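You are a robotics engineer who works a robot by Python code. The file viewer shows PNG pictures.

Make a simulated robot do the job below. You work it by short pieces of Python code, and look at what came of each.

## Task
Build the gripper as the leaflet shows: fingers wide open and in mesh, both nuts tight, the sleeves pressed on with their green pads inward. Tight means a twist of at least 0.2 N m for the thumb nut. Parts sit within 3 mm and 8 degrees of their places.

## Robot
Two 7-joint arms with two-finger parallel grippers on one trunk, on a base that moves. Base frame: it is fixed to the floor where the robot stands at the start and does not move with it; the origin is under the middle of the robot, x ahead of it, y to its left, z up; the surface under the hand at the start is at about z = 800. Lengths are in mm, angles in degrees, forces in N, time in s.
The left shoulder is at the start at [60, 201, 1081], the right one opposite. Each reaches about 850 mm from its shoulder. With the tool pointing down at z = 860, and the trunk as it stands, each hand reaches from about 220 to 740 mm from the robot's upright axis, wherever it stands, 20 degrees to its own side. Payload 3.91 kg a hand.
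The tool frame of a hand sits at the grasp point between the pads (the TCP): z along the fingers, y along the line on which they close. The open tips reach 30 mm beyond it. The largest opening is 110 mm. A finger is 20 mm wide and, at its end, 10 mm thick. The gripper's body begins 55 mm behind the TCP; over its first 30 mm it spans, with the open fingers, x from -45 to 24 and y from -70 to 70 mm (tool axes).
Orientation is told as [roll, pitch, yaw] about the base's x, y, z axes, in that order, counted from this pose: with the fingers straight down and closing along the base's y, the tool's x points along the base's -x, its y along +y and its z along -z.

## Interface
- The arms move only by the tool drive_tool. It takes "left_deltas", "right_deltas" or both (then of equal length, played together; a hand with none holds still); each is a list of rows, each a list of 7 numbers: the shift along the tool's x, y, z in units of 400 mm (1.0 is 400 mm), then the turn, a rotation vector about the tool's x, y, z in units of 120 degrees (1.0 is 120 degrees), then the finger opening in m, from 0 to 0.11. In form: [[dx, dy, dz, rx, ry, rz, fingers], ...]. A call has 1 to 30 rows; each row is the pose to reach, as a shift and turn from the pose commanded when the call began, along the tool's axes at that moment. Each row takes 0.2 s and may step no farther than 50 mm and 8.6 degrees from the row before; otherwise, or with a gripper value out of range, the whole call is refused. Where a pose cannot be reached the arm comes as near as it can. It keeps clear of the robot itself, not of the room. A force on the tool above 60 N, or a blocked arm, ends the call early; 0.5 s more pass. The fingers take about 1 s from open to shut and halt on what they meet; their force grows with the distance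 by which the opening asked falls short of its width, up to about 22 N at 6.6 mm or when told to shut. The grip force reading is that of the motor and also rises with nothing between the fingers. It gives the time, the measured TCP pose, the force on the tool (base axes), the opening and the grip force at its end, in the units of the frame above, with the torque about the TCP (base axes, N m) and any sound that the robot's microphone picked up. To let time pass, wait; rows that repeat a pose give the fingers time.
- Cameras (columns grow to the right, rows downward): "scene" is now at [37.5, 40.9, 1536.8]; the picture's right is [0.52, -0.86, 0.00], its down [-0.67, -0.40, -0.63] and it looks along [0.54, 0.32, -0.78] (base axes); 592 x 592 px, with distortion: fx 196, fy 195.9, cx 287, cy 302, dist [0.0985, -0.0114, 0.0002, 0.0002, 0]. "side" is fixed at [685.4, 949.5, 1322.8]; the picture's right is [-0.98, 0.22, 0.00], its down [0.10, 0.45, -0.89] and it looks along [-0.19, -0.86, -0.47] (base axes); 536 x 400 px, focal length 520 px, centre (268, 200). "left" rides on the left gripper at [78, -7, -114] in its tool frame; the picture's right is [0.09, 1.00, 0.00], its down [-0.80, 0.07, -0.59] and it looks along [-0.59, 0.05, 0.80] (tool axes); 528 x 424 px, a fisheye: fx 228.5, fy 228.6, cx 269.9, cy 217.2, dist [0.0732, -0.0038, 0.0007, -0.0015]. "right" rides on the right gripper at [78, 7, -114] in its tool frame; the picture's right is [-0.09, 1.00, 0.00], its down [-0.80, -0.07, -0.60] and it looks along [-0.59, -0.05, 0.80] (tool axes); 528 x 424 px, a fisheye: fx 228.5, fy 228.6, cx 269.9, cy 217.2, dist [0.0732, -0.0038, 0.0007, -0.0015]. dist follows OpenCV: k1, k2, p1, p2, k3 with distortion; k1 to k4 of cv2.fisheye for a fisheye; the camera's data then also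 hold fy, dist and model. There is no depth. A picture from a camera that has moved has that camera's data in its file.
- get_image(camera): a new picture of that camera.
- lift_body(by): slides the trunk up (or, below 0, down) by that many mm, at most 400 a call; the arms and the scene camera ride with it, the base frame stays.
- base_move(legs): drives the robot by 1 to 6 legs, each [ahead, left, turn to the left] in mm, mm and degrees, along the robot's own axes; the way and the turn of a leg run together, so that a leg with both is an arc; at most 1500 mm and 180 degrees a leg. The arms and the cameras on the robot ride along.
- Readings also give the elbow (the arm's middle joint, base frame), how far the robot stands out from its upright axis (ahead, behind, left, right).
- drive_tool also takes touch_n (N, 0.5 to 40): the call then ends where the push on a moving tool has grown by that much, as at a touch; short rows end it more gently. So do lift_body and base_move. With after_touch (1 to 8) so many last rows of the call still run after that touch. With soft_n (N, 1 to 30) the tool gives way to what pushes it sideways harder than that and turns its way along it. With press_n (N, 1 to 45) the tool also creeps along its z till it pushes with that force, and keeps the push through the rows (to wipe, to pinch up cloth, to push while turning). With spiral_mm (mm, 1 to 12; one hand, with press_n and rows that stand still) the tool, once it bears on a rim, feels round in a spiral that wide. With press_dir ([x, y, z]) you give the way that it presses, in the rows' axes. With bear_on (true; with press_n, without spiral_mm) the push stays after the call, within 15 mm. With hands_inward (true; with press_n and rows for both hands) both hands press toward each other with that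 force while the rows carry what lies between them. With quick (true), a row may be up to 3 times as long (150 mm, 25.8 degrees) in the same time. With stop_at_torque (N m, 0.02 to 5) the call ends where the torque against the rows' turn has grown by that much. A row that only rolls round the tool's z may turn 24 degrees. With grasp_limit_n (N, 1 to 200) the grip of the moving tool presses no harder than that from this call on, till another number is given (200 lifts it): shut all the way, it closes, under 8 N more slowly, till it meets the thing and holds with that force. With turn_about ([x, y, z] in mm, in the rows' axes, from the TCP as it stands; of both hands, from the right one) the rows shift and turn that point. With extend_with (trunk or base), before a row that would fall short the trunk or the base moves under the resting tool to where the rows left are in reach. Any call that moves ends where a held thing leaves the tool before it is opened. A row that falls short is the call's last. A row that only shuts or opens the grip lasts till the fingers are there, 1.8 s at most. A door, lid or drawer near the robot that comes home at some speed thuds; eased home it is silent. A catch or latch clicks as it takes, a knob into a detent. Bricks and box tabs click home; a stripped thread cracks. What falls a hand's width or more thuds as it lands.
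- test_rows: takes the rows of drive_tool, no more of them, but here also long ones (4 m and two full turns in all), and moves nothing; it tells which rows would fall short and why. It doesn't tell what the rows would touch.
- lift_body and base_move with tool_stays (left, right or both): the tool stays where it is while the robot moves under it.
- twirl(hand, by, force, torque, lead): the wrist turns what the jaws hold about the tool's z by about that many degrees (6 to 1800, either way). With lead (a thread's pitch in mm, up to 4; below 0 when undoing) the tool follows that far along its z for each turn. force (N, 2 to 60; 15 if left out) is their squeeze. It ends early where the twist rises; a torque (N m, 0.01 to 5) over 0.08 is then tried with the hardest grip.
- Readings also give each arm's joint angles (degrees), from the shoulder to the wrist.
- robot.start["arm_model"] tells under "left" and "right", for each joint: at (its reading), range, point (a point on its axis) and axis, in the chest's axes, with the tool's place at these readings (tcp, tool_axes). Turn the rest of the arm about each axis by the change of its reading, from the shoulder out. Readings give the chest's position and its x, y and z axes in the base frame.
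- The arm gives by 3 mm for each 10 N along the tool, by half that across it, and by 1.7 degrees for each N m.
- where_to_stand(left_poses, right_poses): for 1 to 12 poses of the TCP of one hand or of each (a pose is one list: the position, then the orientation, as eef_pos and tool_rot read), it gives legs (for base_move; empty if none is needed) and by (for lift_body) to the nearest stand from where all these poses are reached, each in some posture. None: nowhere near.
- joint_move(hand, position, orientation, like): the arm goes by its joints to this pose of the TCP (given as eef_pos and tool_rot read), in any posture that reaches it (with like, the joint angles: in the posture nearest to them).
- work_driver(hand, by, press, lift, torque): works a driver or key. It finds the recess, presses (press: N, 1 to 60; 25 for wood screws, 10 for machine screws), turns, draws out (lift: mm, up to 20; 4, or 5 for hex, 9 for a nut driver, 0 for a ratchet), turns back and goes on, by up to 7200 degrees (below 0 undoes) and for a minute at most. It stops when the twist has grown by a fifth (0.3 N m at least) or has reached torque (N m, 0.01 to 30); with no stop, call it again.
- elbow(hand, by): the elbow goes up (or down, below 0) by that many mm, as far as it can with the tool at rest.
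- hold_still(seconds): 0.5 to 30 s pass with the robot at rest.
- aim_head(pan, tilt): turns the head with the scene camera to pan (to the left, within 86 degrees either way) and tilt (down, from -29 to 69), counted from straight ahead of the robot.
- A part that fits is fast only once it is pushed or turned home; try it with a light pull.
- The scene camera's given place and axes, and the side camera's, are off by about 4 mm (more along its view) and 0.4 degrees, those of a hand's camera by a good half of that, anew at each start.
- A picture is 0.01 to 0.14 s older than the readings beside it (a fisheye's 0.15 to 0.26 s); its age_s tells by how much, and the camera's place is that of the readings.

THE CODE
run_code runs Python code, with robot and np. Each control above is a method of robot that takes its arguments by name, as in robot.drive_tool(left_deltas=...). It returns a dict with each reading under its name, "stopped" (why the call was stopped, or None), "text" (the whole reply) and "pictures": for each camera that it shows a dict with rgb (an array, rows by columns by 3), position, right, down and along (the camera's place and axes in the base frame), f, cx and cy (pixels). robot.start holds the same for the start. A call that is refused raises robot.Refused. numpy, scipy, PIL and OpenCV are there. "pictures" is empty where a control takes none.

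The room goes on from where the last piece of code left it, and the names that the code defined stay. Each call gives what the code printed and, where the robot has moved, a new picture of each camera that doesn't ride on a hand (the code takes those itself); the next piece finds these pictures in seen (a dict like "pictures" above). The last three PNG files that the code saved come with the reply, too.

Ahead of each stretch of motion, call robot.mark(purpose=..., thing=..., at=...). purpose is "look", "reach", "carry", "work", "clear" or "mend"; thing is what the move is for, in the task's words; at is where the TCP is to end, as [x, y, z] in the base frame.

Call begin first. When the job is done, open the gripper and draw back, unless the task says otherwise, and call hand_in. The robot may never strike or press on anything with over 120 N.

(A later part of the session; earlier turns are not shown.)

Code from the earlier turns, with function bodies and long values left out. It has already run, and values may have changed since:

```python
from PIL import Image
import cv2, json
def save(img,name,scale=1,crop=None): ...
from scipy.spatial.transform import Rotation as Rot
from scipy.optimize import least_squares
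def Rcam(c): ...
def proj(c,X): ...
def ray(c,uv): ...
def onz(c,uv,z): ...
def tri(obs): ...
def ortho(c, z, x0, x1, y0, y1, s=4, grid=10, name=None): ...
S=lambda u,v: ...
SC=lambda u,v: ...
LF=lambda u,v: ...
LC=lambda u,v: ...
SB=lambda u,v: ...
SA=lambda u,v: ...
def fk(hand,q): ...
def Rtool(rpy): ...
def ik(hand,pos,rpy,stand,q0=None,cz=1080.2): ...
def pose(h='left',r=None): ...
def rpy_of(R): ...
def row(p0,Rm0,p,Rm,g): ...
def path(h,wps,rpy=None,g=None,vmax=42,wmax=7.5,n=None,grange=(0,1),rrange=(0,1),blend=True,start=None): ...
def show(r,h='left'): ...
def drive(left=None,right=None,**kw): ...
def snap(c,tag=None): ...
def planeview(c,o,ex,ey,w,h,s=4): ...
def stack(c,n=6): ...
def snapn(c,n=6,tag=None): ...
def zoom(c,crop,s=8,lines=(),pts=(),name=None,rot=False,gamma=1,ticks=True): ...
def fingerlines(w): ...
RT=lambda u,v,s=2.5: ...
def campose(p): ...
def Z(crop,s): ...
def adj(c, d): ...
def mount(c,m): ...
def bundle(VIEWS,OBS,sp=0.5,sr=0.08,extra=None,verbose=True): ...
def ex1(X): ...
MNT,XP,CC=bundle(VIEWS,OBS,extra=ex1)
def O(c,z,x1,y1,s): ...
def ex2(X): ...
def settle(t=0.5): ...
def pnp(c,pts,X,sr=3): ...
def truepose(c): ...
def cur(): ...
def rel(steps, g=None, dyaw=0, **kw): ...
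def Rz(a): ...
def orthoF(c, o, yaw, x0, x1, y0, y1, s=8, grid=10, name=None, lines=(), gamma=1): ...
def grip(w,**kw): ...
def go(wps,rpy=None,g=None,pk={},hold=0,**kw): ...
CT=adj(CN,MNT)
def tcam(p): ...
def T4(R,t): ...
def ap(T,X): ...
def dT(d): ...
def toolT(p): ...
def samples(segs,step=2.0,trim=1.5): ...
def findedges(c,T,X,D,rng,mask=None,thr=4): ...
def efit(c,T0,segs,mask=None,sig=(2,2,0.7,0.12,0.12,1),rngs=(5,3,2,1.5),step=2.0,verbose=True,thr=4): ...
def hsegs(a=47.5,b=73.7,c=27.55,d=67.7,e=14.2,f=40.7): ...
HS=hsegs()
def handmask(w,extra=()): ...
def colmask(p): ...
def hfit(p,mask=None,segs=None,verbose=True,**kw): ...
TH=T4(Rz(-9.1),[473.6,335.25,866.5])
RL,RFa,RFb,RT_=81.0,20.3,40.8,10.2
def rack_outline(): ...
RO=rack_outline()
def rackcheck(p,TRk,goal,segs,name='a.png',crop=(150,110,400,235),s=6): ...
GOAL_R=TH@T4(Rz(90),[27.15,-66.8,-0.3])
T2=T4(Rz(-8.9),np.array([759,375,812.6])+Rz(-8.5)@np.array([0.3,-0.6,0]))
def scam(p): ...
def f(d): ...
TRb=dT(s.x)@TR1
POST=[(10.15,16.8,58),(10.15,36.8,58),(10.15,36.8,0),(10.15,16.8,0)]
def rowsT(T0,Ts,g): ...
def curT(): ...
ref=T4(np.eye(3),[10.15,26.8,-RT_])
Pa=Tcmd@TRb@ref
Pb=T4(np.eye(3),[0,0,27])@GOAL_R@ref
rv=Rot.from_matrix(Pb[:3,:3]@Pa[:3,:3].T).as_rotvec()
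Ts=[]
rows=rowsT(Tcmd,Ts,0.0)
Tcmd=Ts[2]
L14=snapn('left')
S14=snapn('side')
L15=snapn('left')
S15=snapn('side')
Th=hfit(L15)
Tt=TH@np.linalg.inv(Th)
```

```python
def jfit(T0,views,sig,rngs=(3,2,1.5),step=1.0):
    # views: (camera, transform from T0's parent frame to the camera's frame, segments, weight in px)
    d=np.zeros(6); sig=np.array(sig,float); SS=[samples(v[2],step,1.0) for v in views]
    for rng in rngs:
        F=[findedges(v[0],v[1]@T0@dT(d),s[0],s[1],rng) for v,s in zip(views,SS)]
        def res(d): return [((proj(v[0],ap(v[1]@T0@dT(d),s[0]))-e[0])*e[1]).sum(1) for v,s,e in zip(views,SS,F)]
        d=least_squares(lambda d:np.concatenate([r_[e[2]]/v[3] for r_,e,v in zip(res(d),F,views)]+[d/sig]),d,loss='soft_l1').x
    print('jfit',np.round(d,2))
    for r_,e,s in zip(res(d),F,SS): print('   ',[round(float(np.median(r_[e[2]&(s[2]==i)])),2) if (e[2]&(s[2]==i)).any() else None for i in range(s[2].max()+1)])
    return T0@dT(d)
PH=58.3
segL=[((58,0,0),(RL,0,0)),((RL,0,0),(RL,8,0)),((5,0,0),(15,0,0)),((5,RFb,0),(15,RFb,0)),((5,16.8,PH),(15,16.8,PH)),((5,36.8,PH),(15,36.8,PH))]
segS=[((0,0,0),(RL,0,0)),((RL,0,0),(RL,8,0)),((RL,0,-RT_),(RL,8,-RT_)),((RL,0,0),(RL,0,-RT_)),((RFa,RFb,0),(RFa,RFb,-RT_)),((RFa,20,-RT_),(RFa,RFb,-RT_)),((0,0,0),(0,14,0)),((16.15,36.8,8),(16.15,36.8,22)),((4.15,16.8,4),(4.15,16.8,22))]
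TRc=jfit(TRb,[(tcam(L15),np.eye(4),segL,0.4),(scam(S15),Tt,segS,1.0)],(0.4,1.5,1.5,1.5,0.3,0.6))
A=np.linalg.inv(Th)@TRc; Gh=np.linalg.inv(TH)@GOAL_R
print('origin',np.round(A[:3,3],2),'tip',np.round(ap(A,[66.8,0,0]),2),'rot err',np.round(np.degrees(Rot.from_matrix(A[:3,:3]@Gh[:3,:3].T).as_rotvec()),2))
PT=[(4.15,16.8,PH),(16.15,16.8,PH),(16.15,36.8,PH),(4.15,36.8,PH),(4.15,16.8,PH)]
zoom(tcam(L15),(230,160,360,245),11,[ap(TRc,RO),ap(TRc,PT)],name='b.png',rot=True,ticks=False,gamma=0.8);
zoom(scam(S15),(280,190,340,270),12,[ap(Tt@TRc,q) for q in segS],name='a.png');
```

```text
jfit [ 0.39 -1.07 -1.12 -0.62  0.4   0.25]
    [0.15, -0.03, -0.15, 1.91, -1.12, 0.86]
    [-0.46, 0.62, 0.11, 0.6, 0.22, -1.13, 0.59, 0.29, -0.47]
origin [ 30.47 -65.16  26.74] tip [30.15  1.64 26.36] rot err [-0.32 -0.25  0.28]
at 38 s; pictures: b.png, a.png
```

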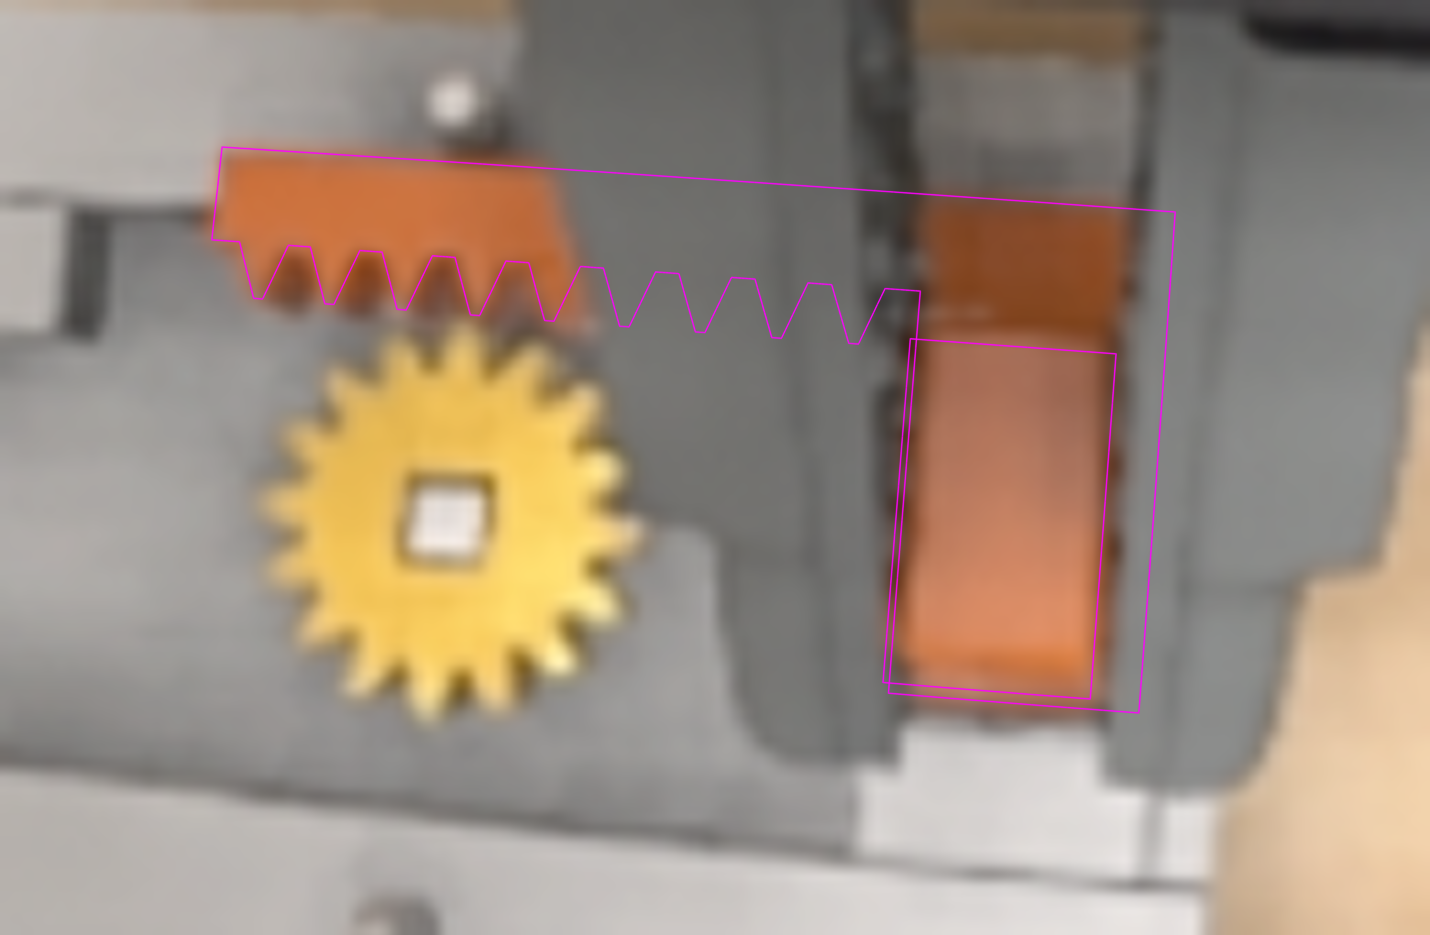

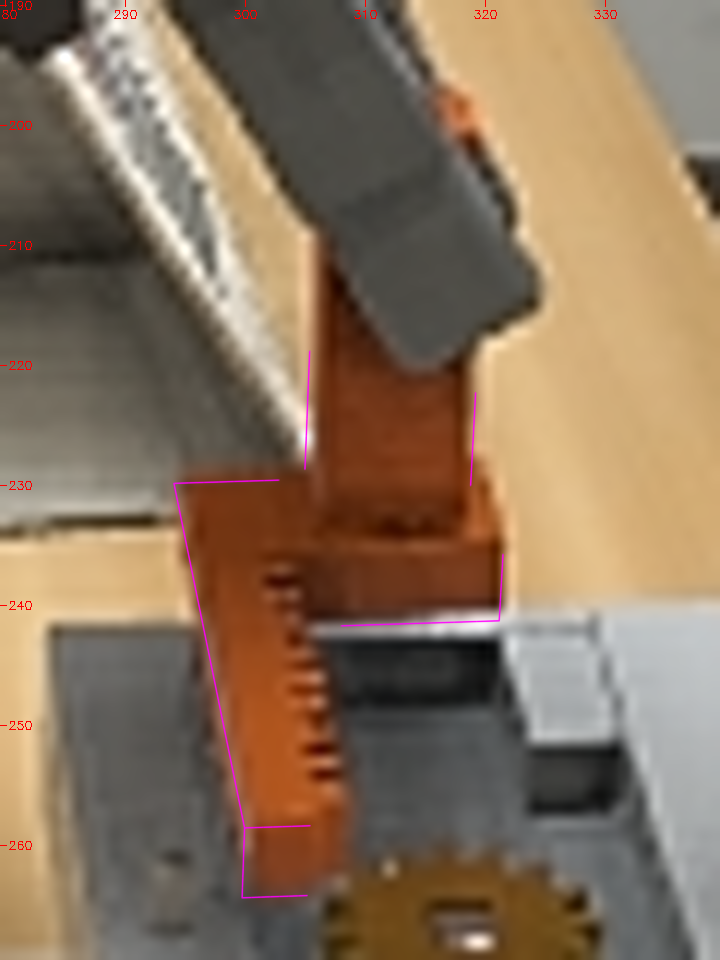

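```python
HR=Rz(-9.1)
def relH(steps,**kw): return rel([list(HR@np.array(s[:3],float))+list(s[3:]) for s in steps],**kw)
robot.mark(purpose='carry',thing='first rack finger',at=[470.5,279,930])
r=relH([[-1.5,-0.8,-3],[-2.8,-1.4,-9],[-3.0,-1.5,-13.5]])
settle()
segL2=[segL[i] for i in (0,1,2)]+[((5,17.2,PH),(15,17.2,PH))]
TRc=jfit(TRc,[(tcam(L15),np.eye(4),segL2,0.4)],(0.3,1,0.05,0.3,0.05,0.6))
def status(p,TRk,goal,name='b.png',crop=(230,150,380,250),s=9):
    m=np.zeros((424,528),np.uint8)
    for G in ([(a,b,z) for a in(0,RL) for b in(0,13) for z in(0,-RT_)],[(a,b,z) for a in(0,RFa) for b in(0,RFb) for z in(0,-RT_)]):
        cv2.fillConvexPoly(m,cv2.convexHull(np.round(proj(CT,ap(TRk,G))).astype(np.int32)),1)
    Th=hfit(p,cv2.dilate(m,np.ones((7,7),np.uint8))>0,sig=(2,2,1.2,0.2,0.2,1))
    A=np.linalg.inv(Th)@TRk; Gh=np.linalg.inv(TH)@goal
    print('origin',np.round(A[:3,3],2),'goal',np.round(Gh[:3,3],2),'tip',np.round(ap(A,[66.8,0,0]),2),'rot err',np.round(np.degrees(Rot.from_matrix(A[:3,:3]@Gh[:3,:3].T).as_rotvec()),2))
    a=zoom(tcam(p),crop,s,[ap(TRk,RO)]+[ap(Th,q) for q in HS],rot=True,ticks=False,gamma=0.8)
    Image.fromarray(a).save(name); zoom(tcam(p),crop,s,name='c.png',rot=True,ticks=False,gamma=0.8)
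    return Th
L16=snapn('left'); Th=status(L16,TRc,GOAL_R)
```

```text
t 38.7 stopped None pos [470.6, 278.8, 943.3] rot [-0.3, 30.2, -8.9] F [0.3, 0.0, -0.1] T [0.01, -0.01, -0.03] w 11.2 gf 21.6 q [-3.1, 35.5, 3.1, 106.9, -18.4, 72.3, 18.4]
   | left joints allow a turn about the tool's z of: [230.0, -230.0]
t 39.2 stopped None pos [470.6, 278.8, 943.6] rot [-0.3, 30.2, -9.0] F [-0.3, 0.6, -0.5] T [0.01, 0.0, -0.04] w 11.2 gf 22.2 q [-3.1, 35.5, 3.2, 106.9, -18.4, 72.4, 18.4]
   cam-tcp [470.76 278.63 943.45] [-0.35 30.19 -9.01]
jfit [-0.   -0.24 -0.    0.83  0.    0.28]
    [0.04, -0.02, 0.05, -0.07]
efit d [-2.79 -0.07 -2.05  0.3  -0.05 -0.06] n 232 mad 0.18 per seg [None, (45, 0.02), (73, 0.14), (12, 0.21), (8, -0.34), (53, -0.32), None, (20, -0.02), (13, -0.36), None, (2, -0.87), (6, 0.07)]
  housing in base [470.83 335.62 864.45] [ 0.3  -0.05 -9.16]
origin [ 28.84 -66.23  14.09] goal [ 27.15 -66.8   -0.3 ] tip [28.21  0.57 13.44] rot err [-0.56  0.6   0.54]
at 39 s; pictures: scene, side, b.png, c.png
```

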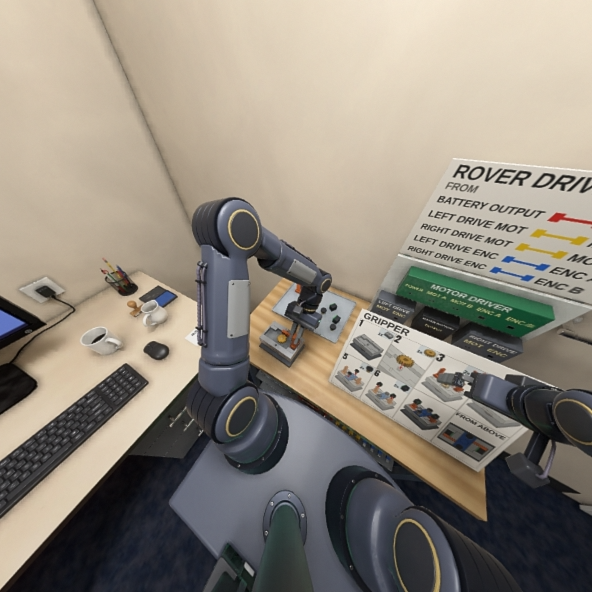

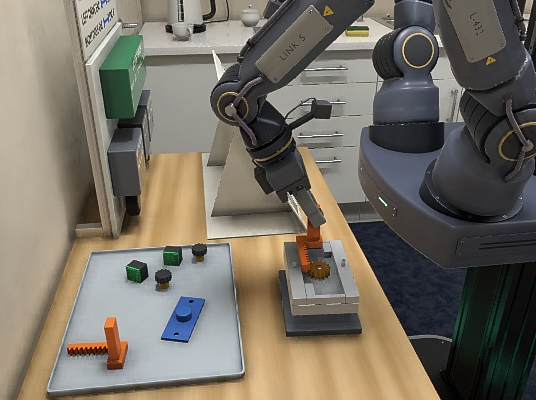

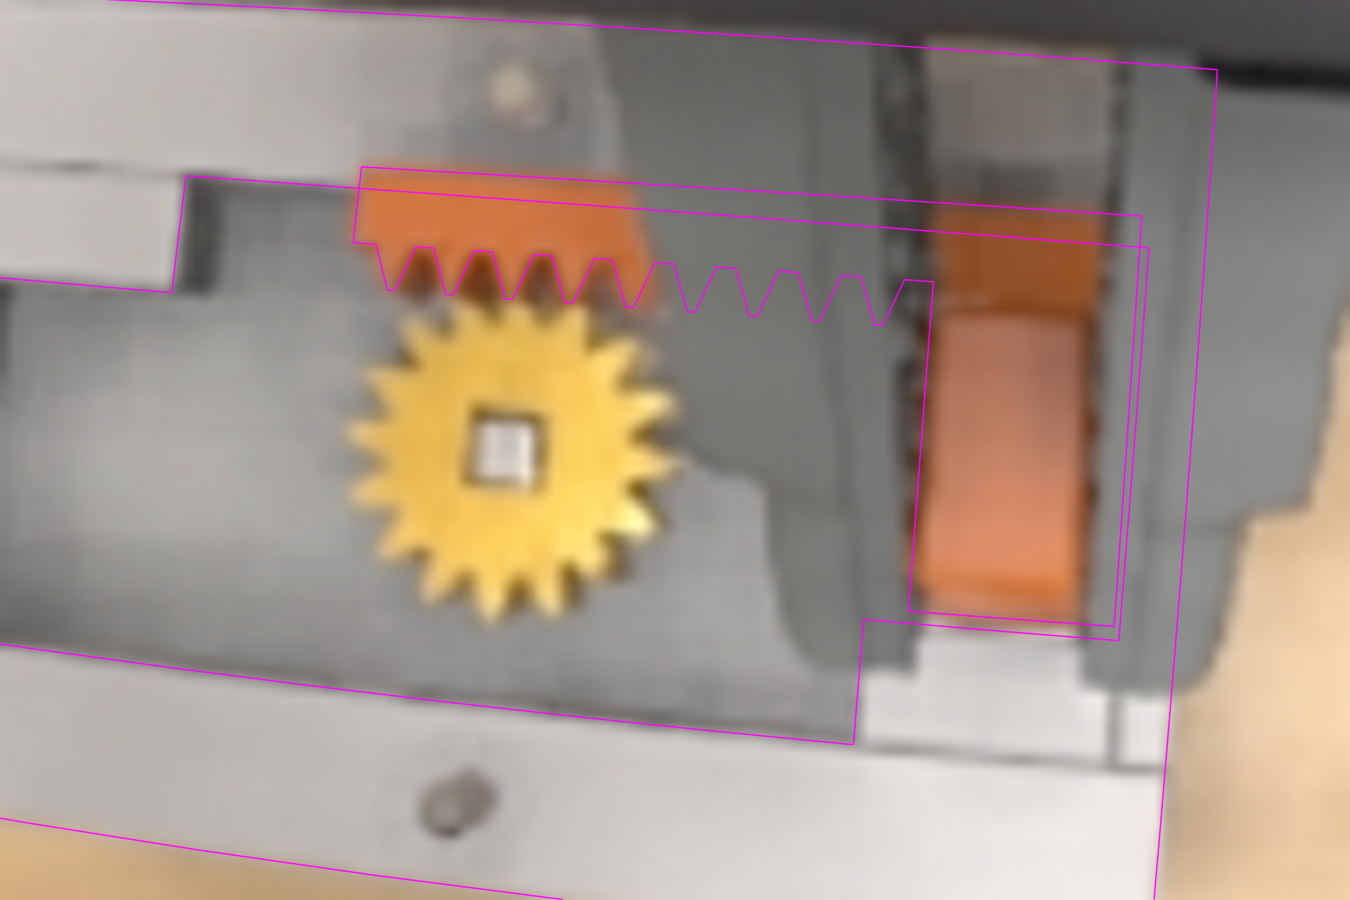

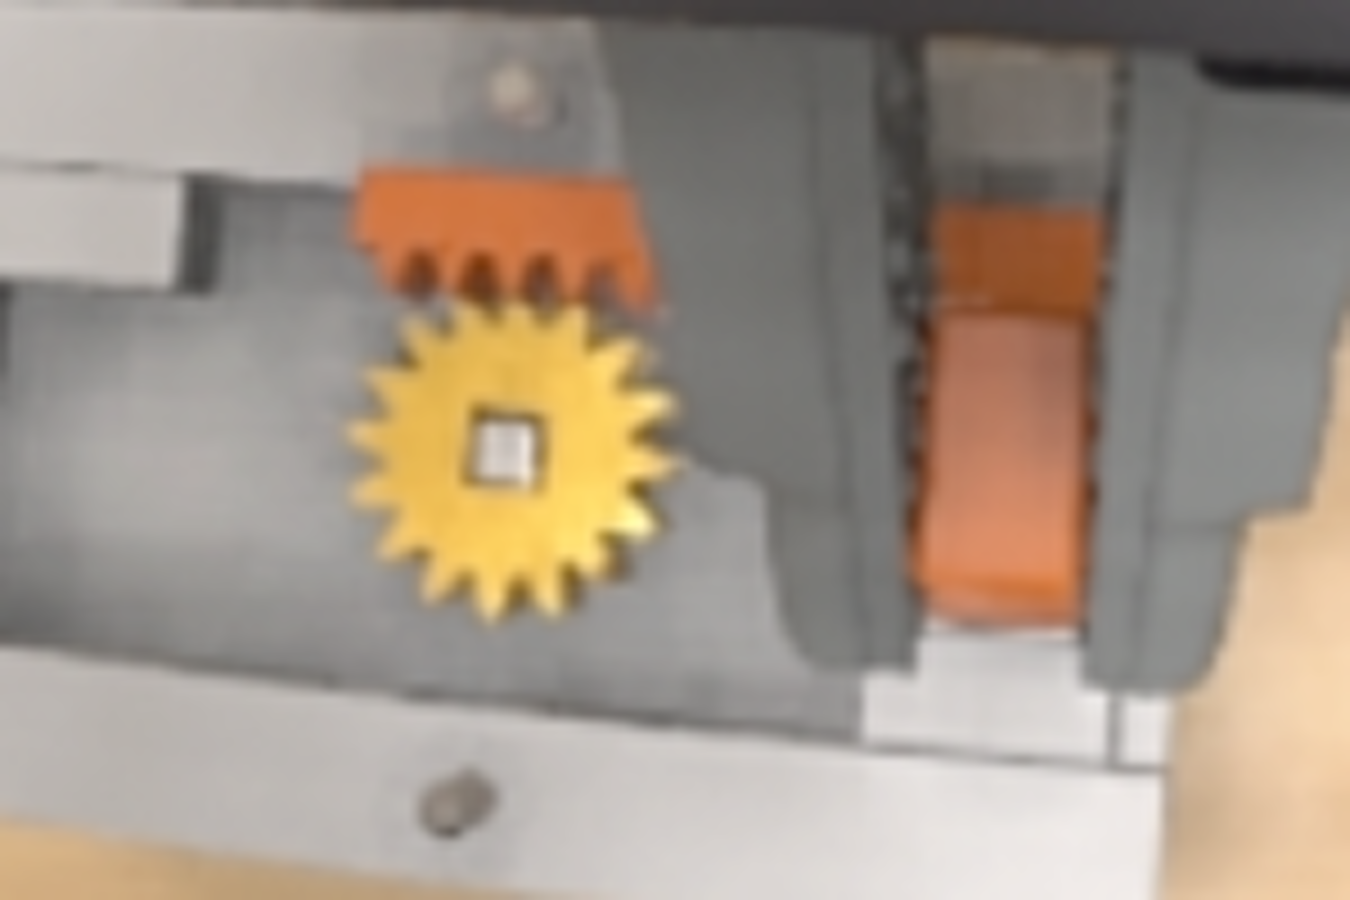

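```python
r=relH([[-1.0,-0.4,-0.5,-0.3],[-1.4,-0.55,-1.5,-0.4]]+[[-1.4,-0.55,-z,-0.4] for z in (3,5,7,9,11,13,15,17)],touch_n=4)
settle()
L17=snapn('left'); Th=status(L17,TRc,GOAL_R)
```

```text
t 40.7 stopped stopped in row 5 (left hand): the force on the tool changed by as much as was asked; the commanded pose now lies on the row's line, as far along as the tool got pos [468.5, 278.2, 940.7] rot [-0.4, 30.3, -9.4] F [-0.1, 0.9, 0.3] T [-0.05, 0.0, 0.0] w 11.2 gf 22.0 q [-3.3, 35.8, 3.2, 107.4, -18.6, 71.8, 18.4]
   | left joints allow a turn about the tool's z of: [230.0, -230.0]
   | stopped in row 5 (left hand): the force on the tool changed by as much as was asked; the commanded pose now lies on the row's line, as far along as the tool got
t 41.2 stopped None pos [468.9, 278.2, 940.7] rot [-0.5, 30.3, -9.4] F [-1.0, 0.7, 1.1] T [-0.06, 0.02, -0.02] w 11.2 gf 21.6 q [-3.2, 35.8, 3.2, 107.3, -18.6, 71.9, 18.4]
   cam-tcp [468.82 277.8  940.68] [-0.53 30.32 -9.5 ]
efit d [-2.94  0.39 -2.1   0.19 -0.06  0.07] n 231 mad 0.16 per seg [None, (44, 0.02), (73, 0.1), (11, 0.15), (10, -0.1), (53, -0.27), None, (20, -0.0), (13, -0.35), None, (1, -0.39), (6, -0.02)]
  housing in base [470.76 336.1  864.4 ] [ 0.19 -0.06 -9.03]
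origin [ 26.83 -68.23  11.25] goal [ 27.15 -66.8   -0.3 ] tip [26.81 -1.43 10.53] rot err [-0.61  0.73  0.01]
at 41 s; pictures: scene, side, b.png, c.png
```

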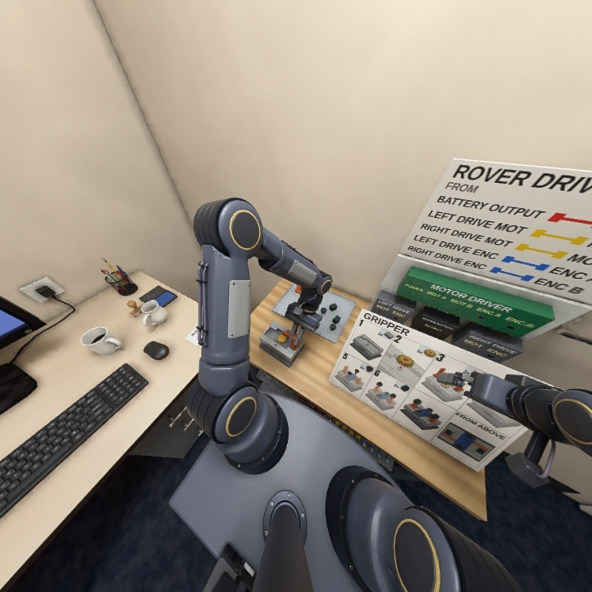

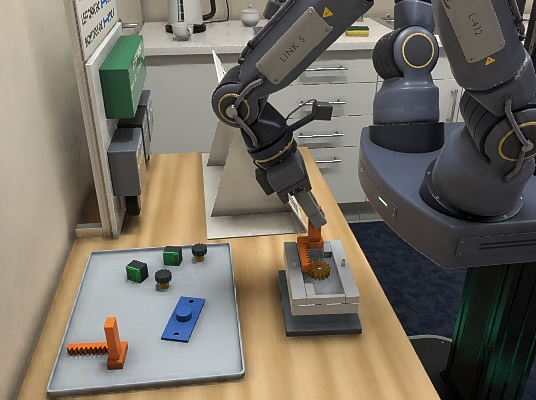

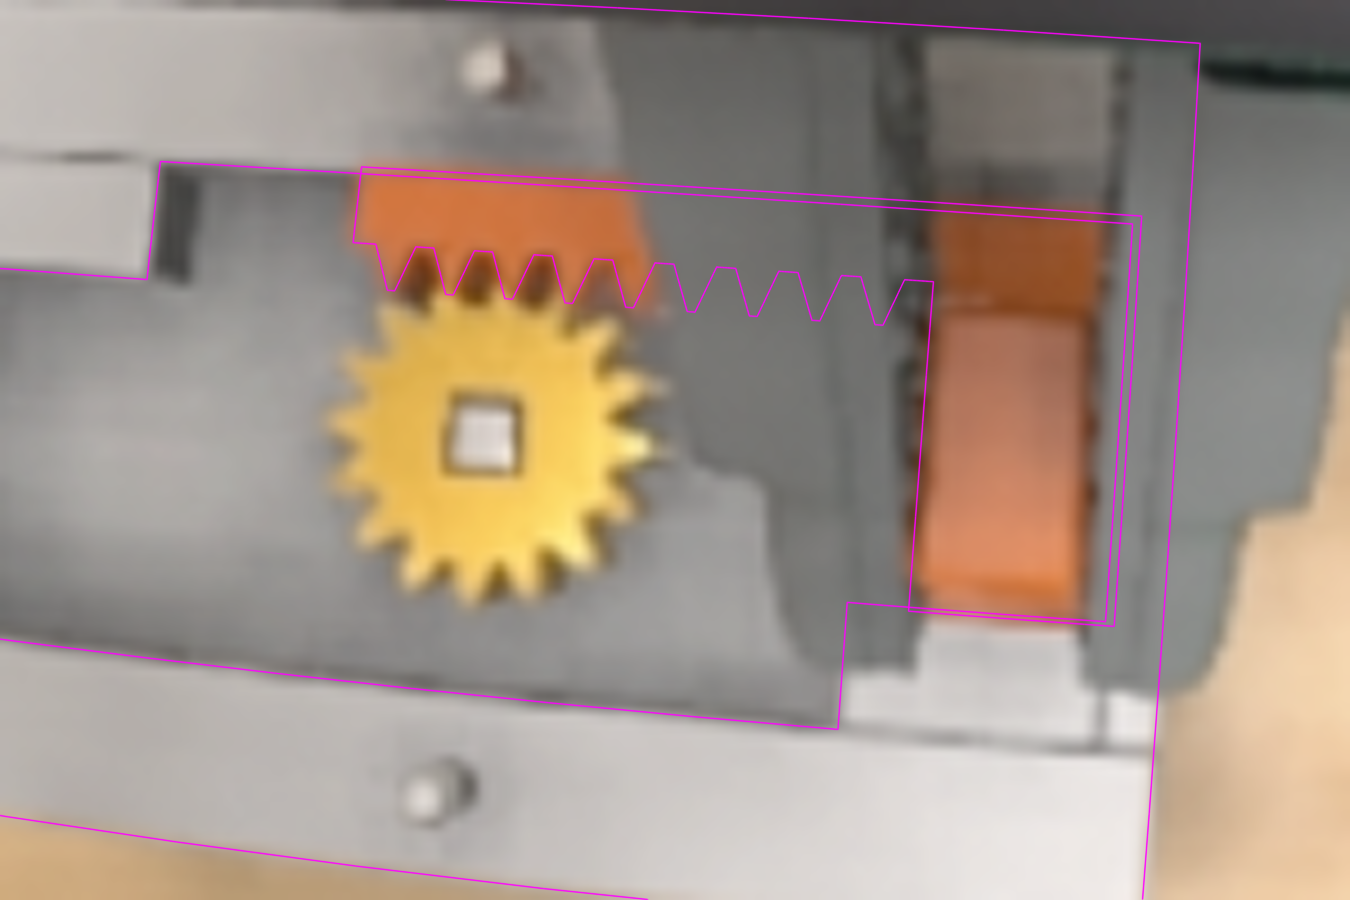

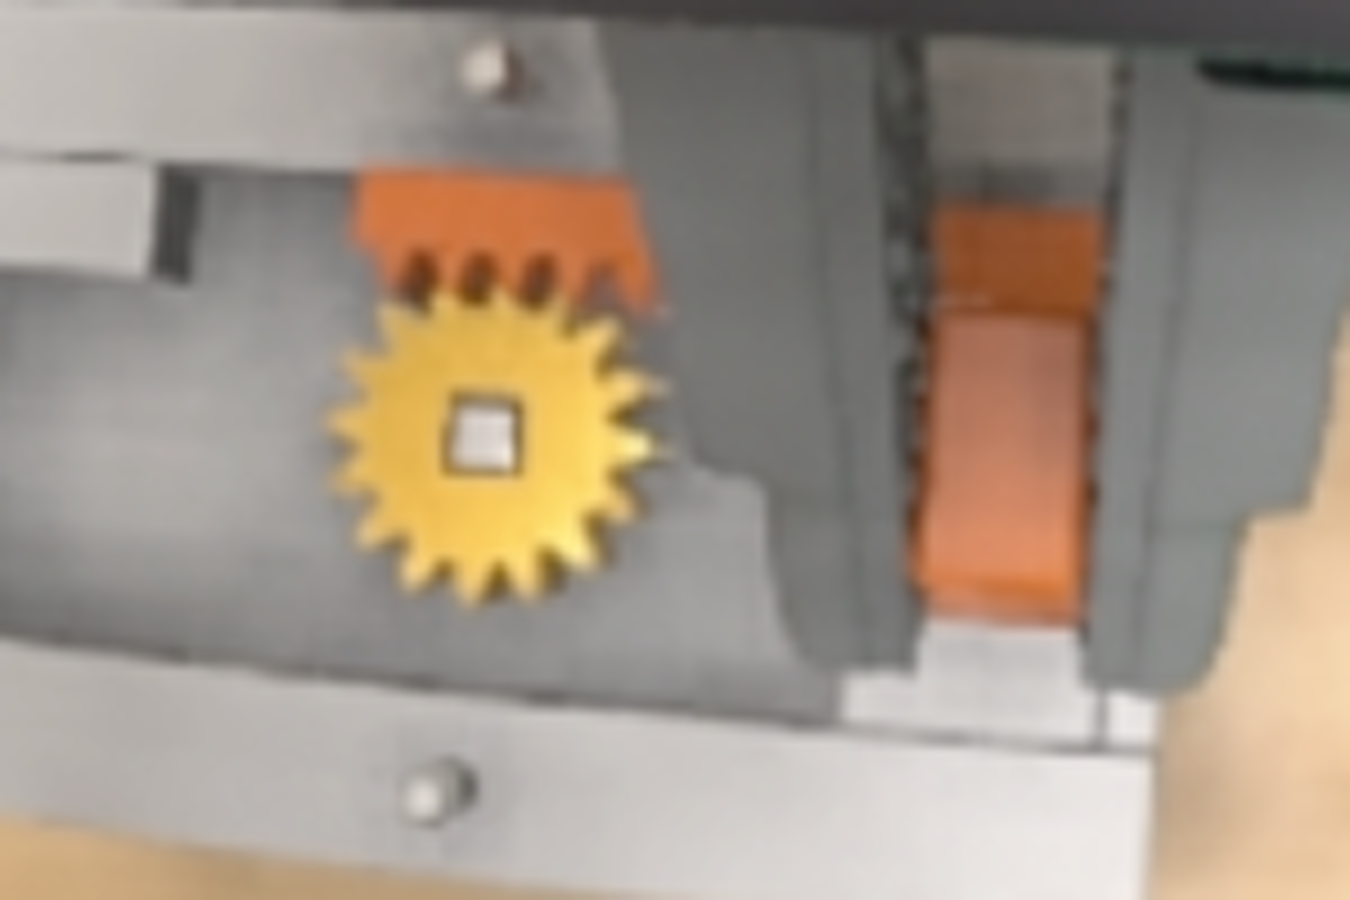

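```python
r=relH([[0.3,1.3,0.2],[0.3,1.3,0.2]])
settle()
L18=snapn('left'); Th=status(L18,TRc,GOAL_R)
```

```text
t 41.7 stopped None pos [469.6, 278.4, 939.9] rot [-0.5, 30.2, -9.5] F [-0.8, 0.4, -0.4] T [-0.03, 0.0, -0.05] w 11.2 gf 21.8 q [-3.1, 35.8, 3.1, 107.3, -18.7, 71.8, 18.2]
   | left joints allow a turn about the tool's z of: [230.0, -230.0]
t 42.2 stopped None pos [469.2, 278.3, 939.9] rot [-0.5, 30.3, -9.5] F [-0.3, -0.7, -0.5] T [0.04, 0.03, 0.04] w 11.2 gf 22.3 q [-3.1, 35.8, 3.1, 107.4, -18.7, 71.7, 18.3]
   cam-tcp [469.1  279.2  939.91] [-0.37 30.25 -9.46]
efit d [-2.42  0.45 -2.21  0.18 -0.04  0.03] n 230 mad 0.18 per seg [None, (44, 0.04), (73, 0.13), (11, 0.11), (9, -0.08), (53, -0.33), None, (20, 0.02), (13, -0.59), None, (1, -0.98), (6, -0.12)]
  housing in base [471.28 336.08 864.29] [ 0.18 -0.04 -9.07]
origin [ 26.49 -66.7   10.56] goal [ 27.15 -66.8   -0.3 ] tip [26.47  0.1  10.03] rot err [-0.46  0.64  0.02]
at 42 s; pictures: scene, side, b.png, c.png
```

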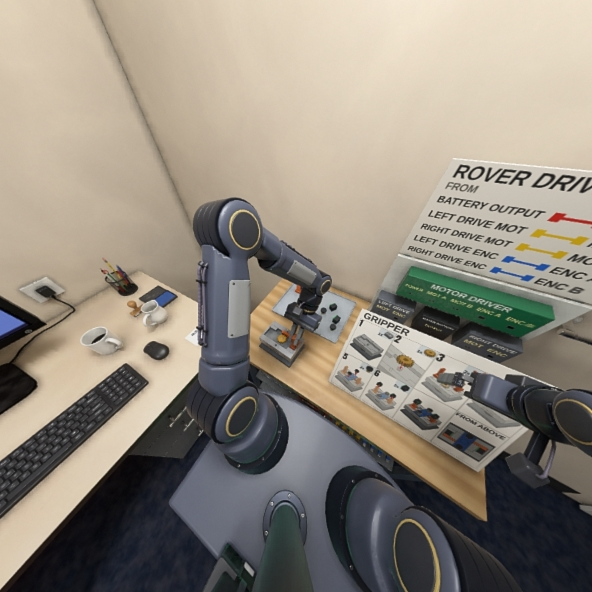

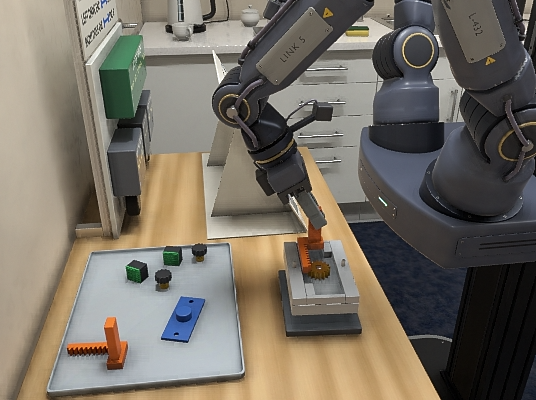

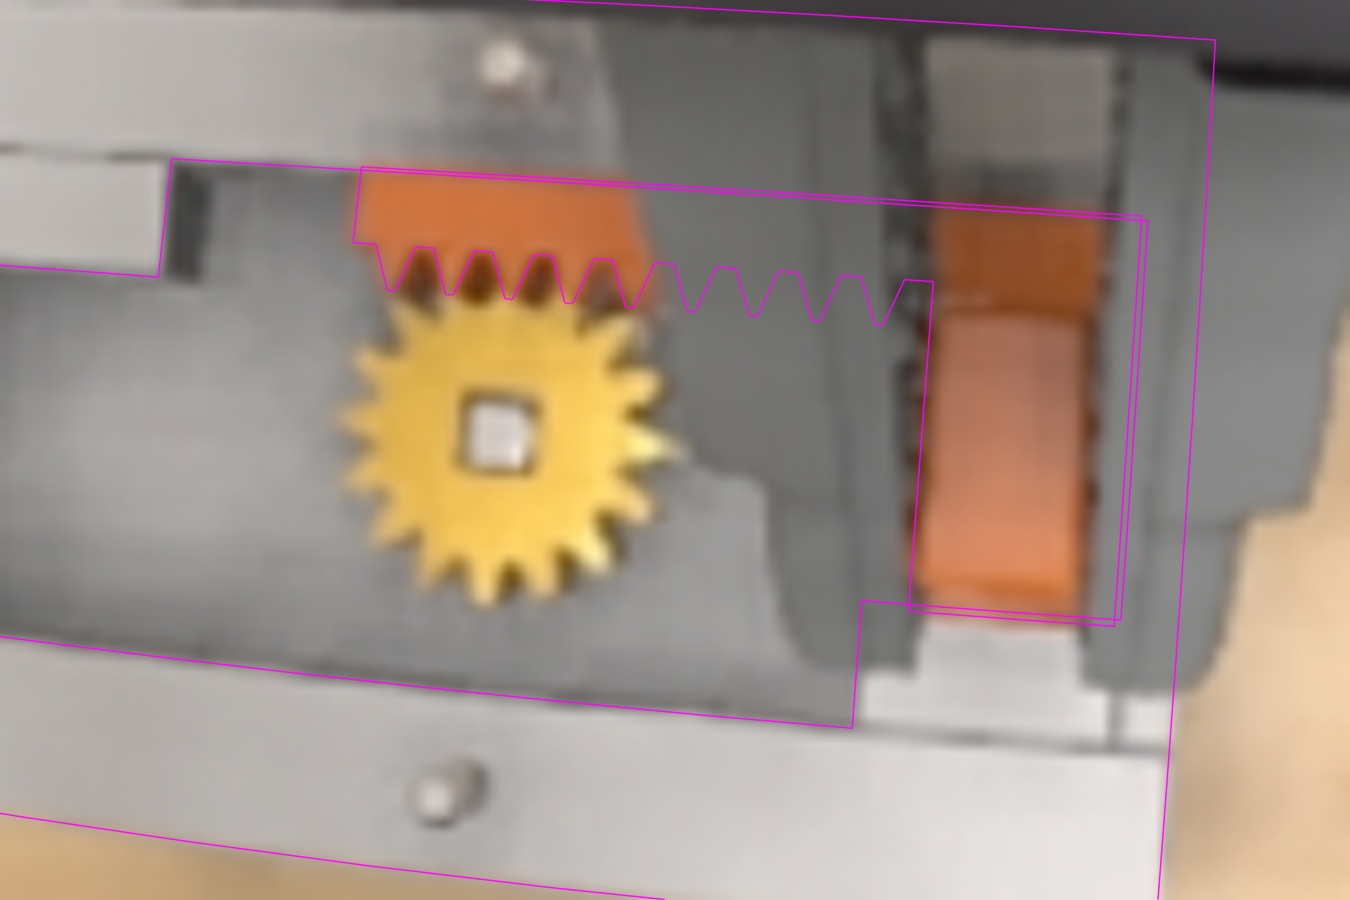

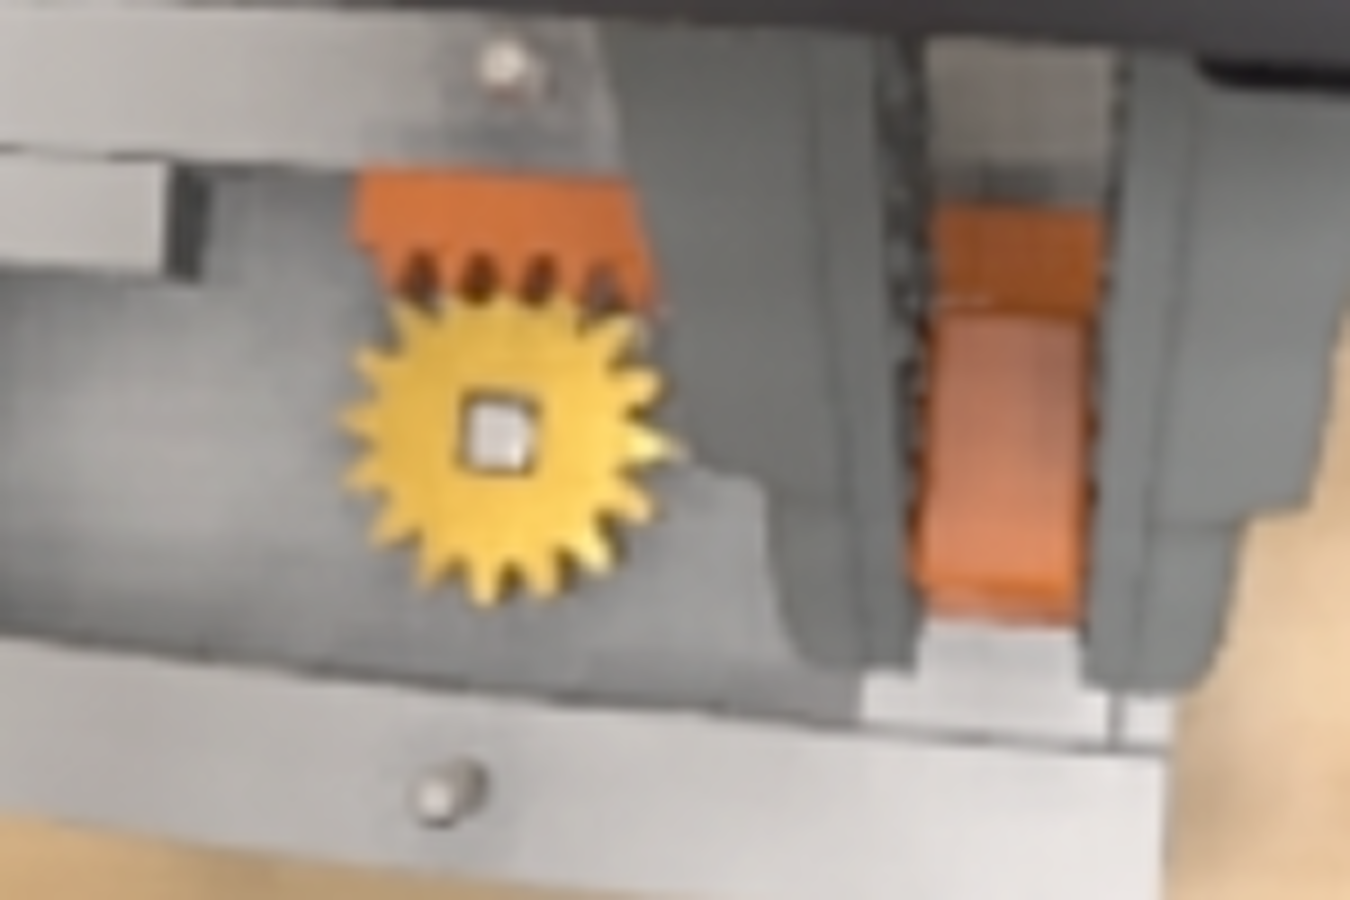

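```python
r=relH([[0.35,0,-0.3]]+[[0.35,0,-z] for z in (1.5,3,5,7,9,11,13,15)],touch_n=5)
settle()
L19=snapn('left'); Th=status(L19,TRc,GOAL_R)
```

```text
t 44.7 stopped stopped in row 9 (left hand): the force on the tool changed by as much as was asked; the commanded pose now lies on the row's line, as far along as the tool got pos [470.1, 278.8, 929.2] rot [-0.1, 30.1, -9.3] F [0.7, -0.1, -1.3] T [-0.01, -0.11, -0.01] w 11.2 gf 21.7 q [-3.0, 37.2, 2.6, 107.7, -19.4, 69.7, 18.7]
   | left joints allow a turn about the tool's z of: [230.0, -230.0]
   | stopped in row 9 (left hand): the force on the tool changed by as much as was asked; the commanded pose now lies on the row's line, as far along as the tool got
t 45.2 stopped None pos [470.1, 278.7, 929.4] rot [-0.1, 30.1, -9.3] F [0.5, 0.2, -0.7] T [-0.01, -0.1, -0.01] w 11.2 gf 21.5 q [-3.0, 37.2, 2.6, 107.8, -19.4, 69.7, 18.7]
   cam-tcp [469.54 279.22 928.84] [-0.06 30.02 -9.35]
efit d [-2.28  0.6  -1.69  0.52 -0.1  -0.08] n 233 mad 0.14 per seg [None, (43, 0.01), (73, 0.11), (12, 0.15), (11, -0.18), (53, -0.28), None, (20, 0.01), (13, -0.59), None, (2, -0.63), (6, 0.07)]
  housing in base [471.44 336.21 864.81] [ 0.52 -0.1  -9.18]
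origin [ 27.15 -66.46  -0.62] goal [ 27.15 -66.8   -0.3 ] tip [27.05  0.34 -1.24] rot err [-0.53  0.47  0.08]
at 45 s; pictures: scene, side, b.png, c.png
```

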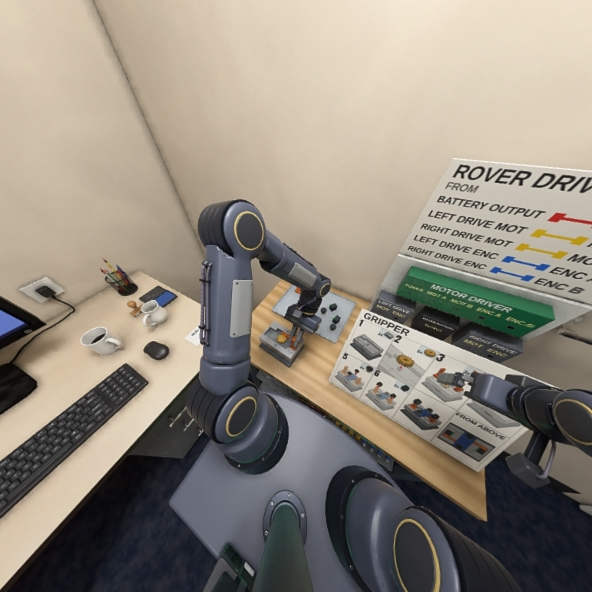

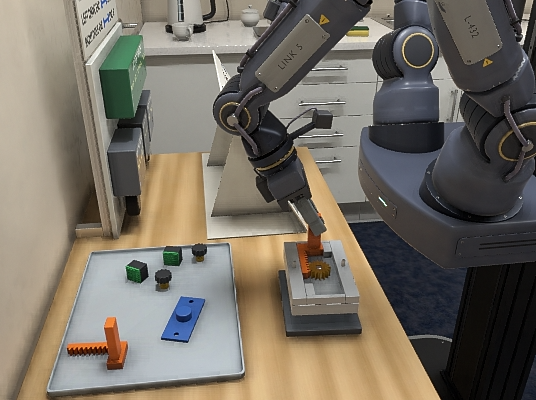

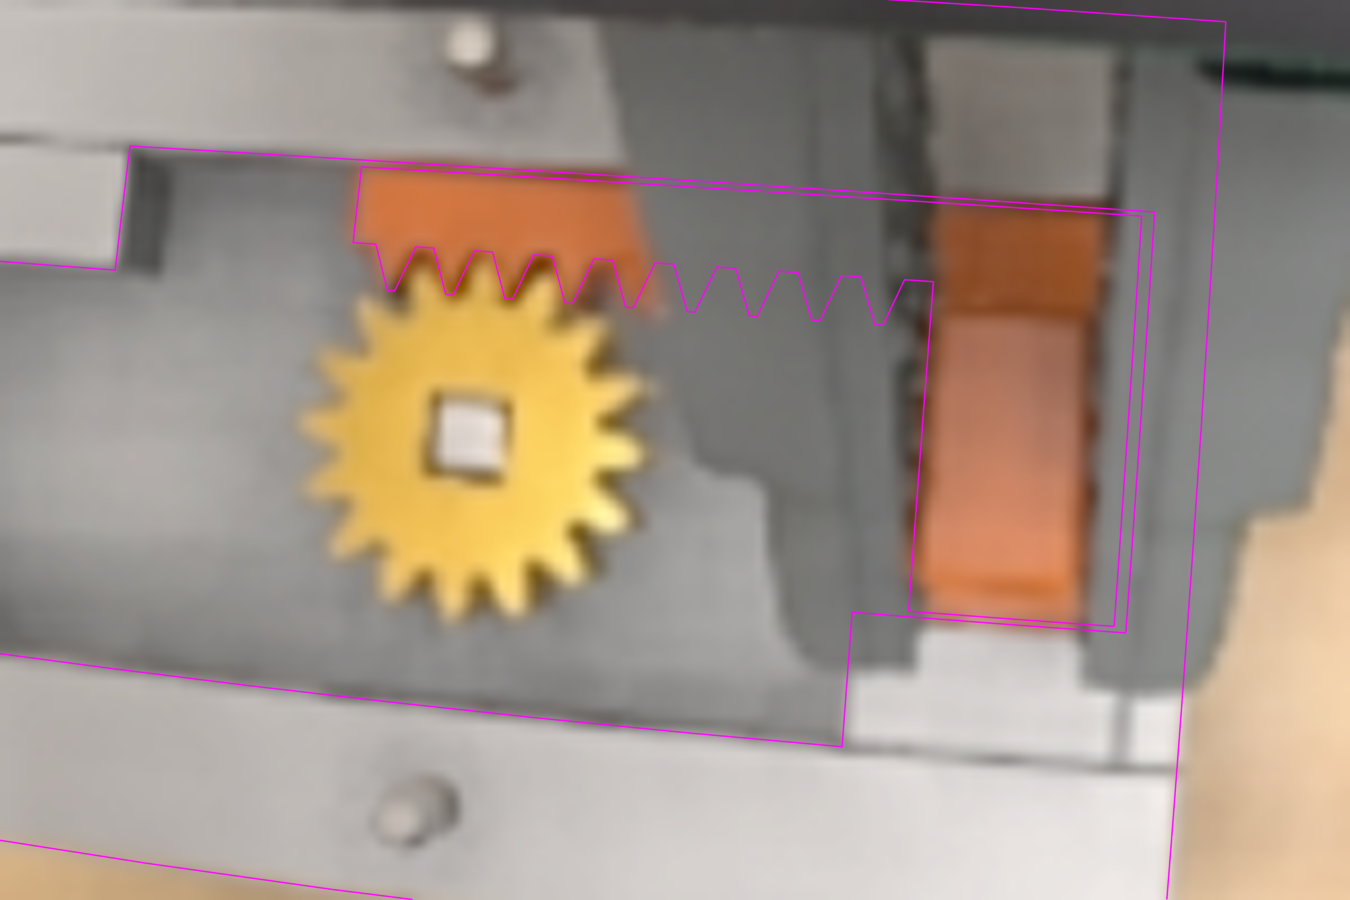

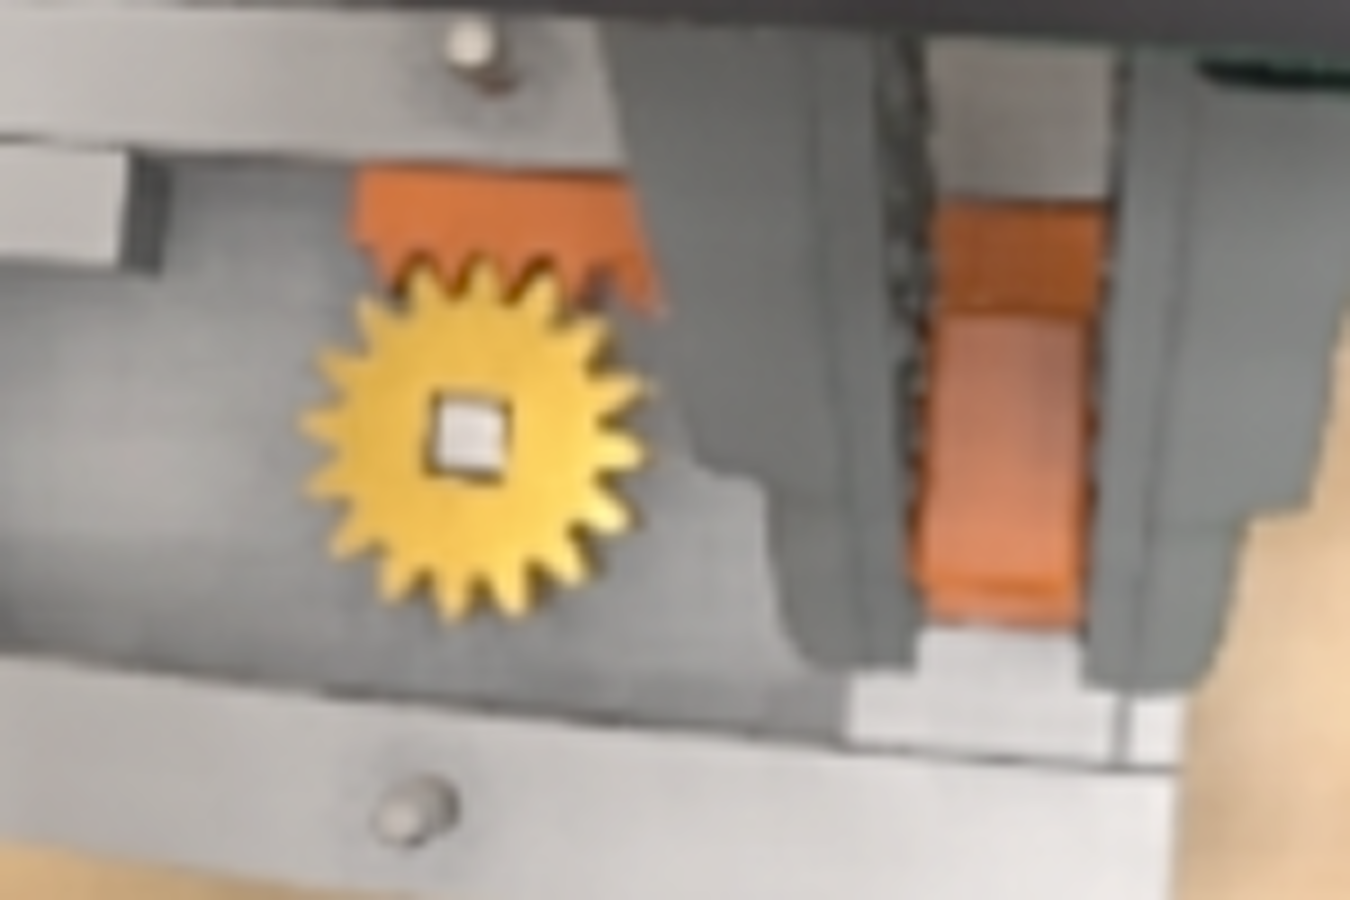

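```python
robot.mark(purpose='clear',thing='first rack finger',at=[470,279,929])
grip(0.028)
robot.mark(purpose='reach',thing='second rack finger',at=[773.4,399.4,864])
go([[476,278,1005],[745,388,975],[773.4,399.4,915]],[0,0,81.1],g=0.036,pk=dict(rrange=(0.11,0.95)))
settle()
L20=snapn('left'); S20=snapn('side')
orthoF(mount(L20,MNT),T2[:3,3],-8.9,-10,90,-10,60,12,10,'b.png',lines=[RO]);
zoom(S20,(275,190,370,322),8,name='c.png');
```

```text
t 45.7 stopped None pos [470.0, 279.6, 928.8] rot [-0.4, 30.4, -9.4] F [-0.7, -0.2, 0.0] T [0.0, 0.03, -0.03] w 28.3 gf 0.1 q [-2.9, 37.6, 2.7, 107.4, -19.1, 70.0, 18.5]
   | left joints allow a turn about the tool's z of: [230.0, -230.0]
t 50.9 stopped None pos [774.6, 401.8, 916.8] rot [-0.2, 0.1, 81.2] F [0.3, -0.3, 0.0] T [-0.03, 0.0, -0.04] w 36.2 gf 0.0 q [3.5, 59.1, -17.2, 49.9, -5.0, 67.9, 75.4]
   | left joints allow a turn about the tool's z of: [260.0, -110.0]
   tcp [775.45 402.23 916.43] [-8.000e-02  1.700e-01  8.118e+01] target [773.4 399.4 915. ] [0, 0, 81.1] rows 19
t 51.4 stopped None pos [774.2, 402.3, 916.9] rot [-0.1, 0.1, 81.2] F [-0.4, 0.4, -0.4] T [0.03, -0.01, -0.03] w 36.2 gf 0.0 q [3.5, 59.0, -17.2, 50.0, -5.0, 67.9, 75.3]
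   cam-tcp [775.04 402.73 916.53] [-3.000e-02  1.800e-01  8.119e+01]
at 51 s; pictures: scene, side, b.png, c.png
```

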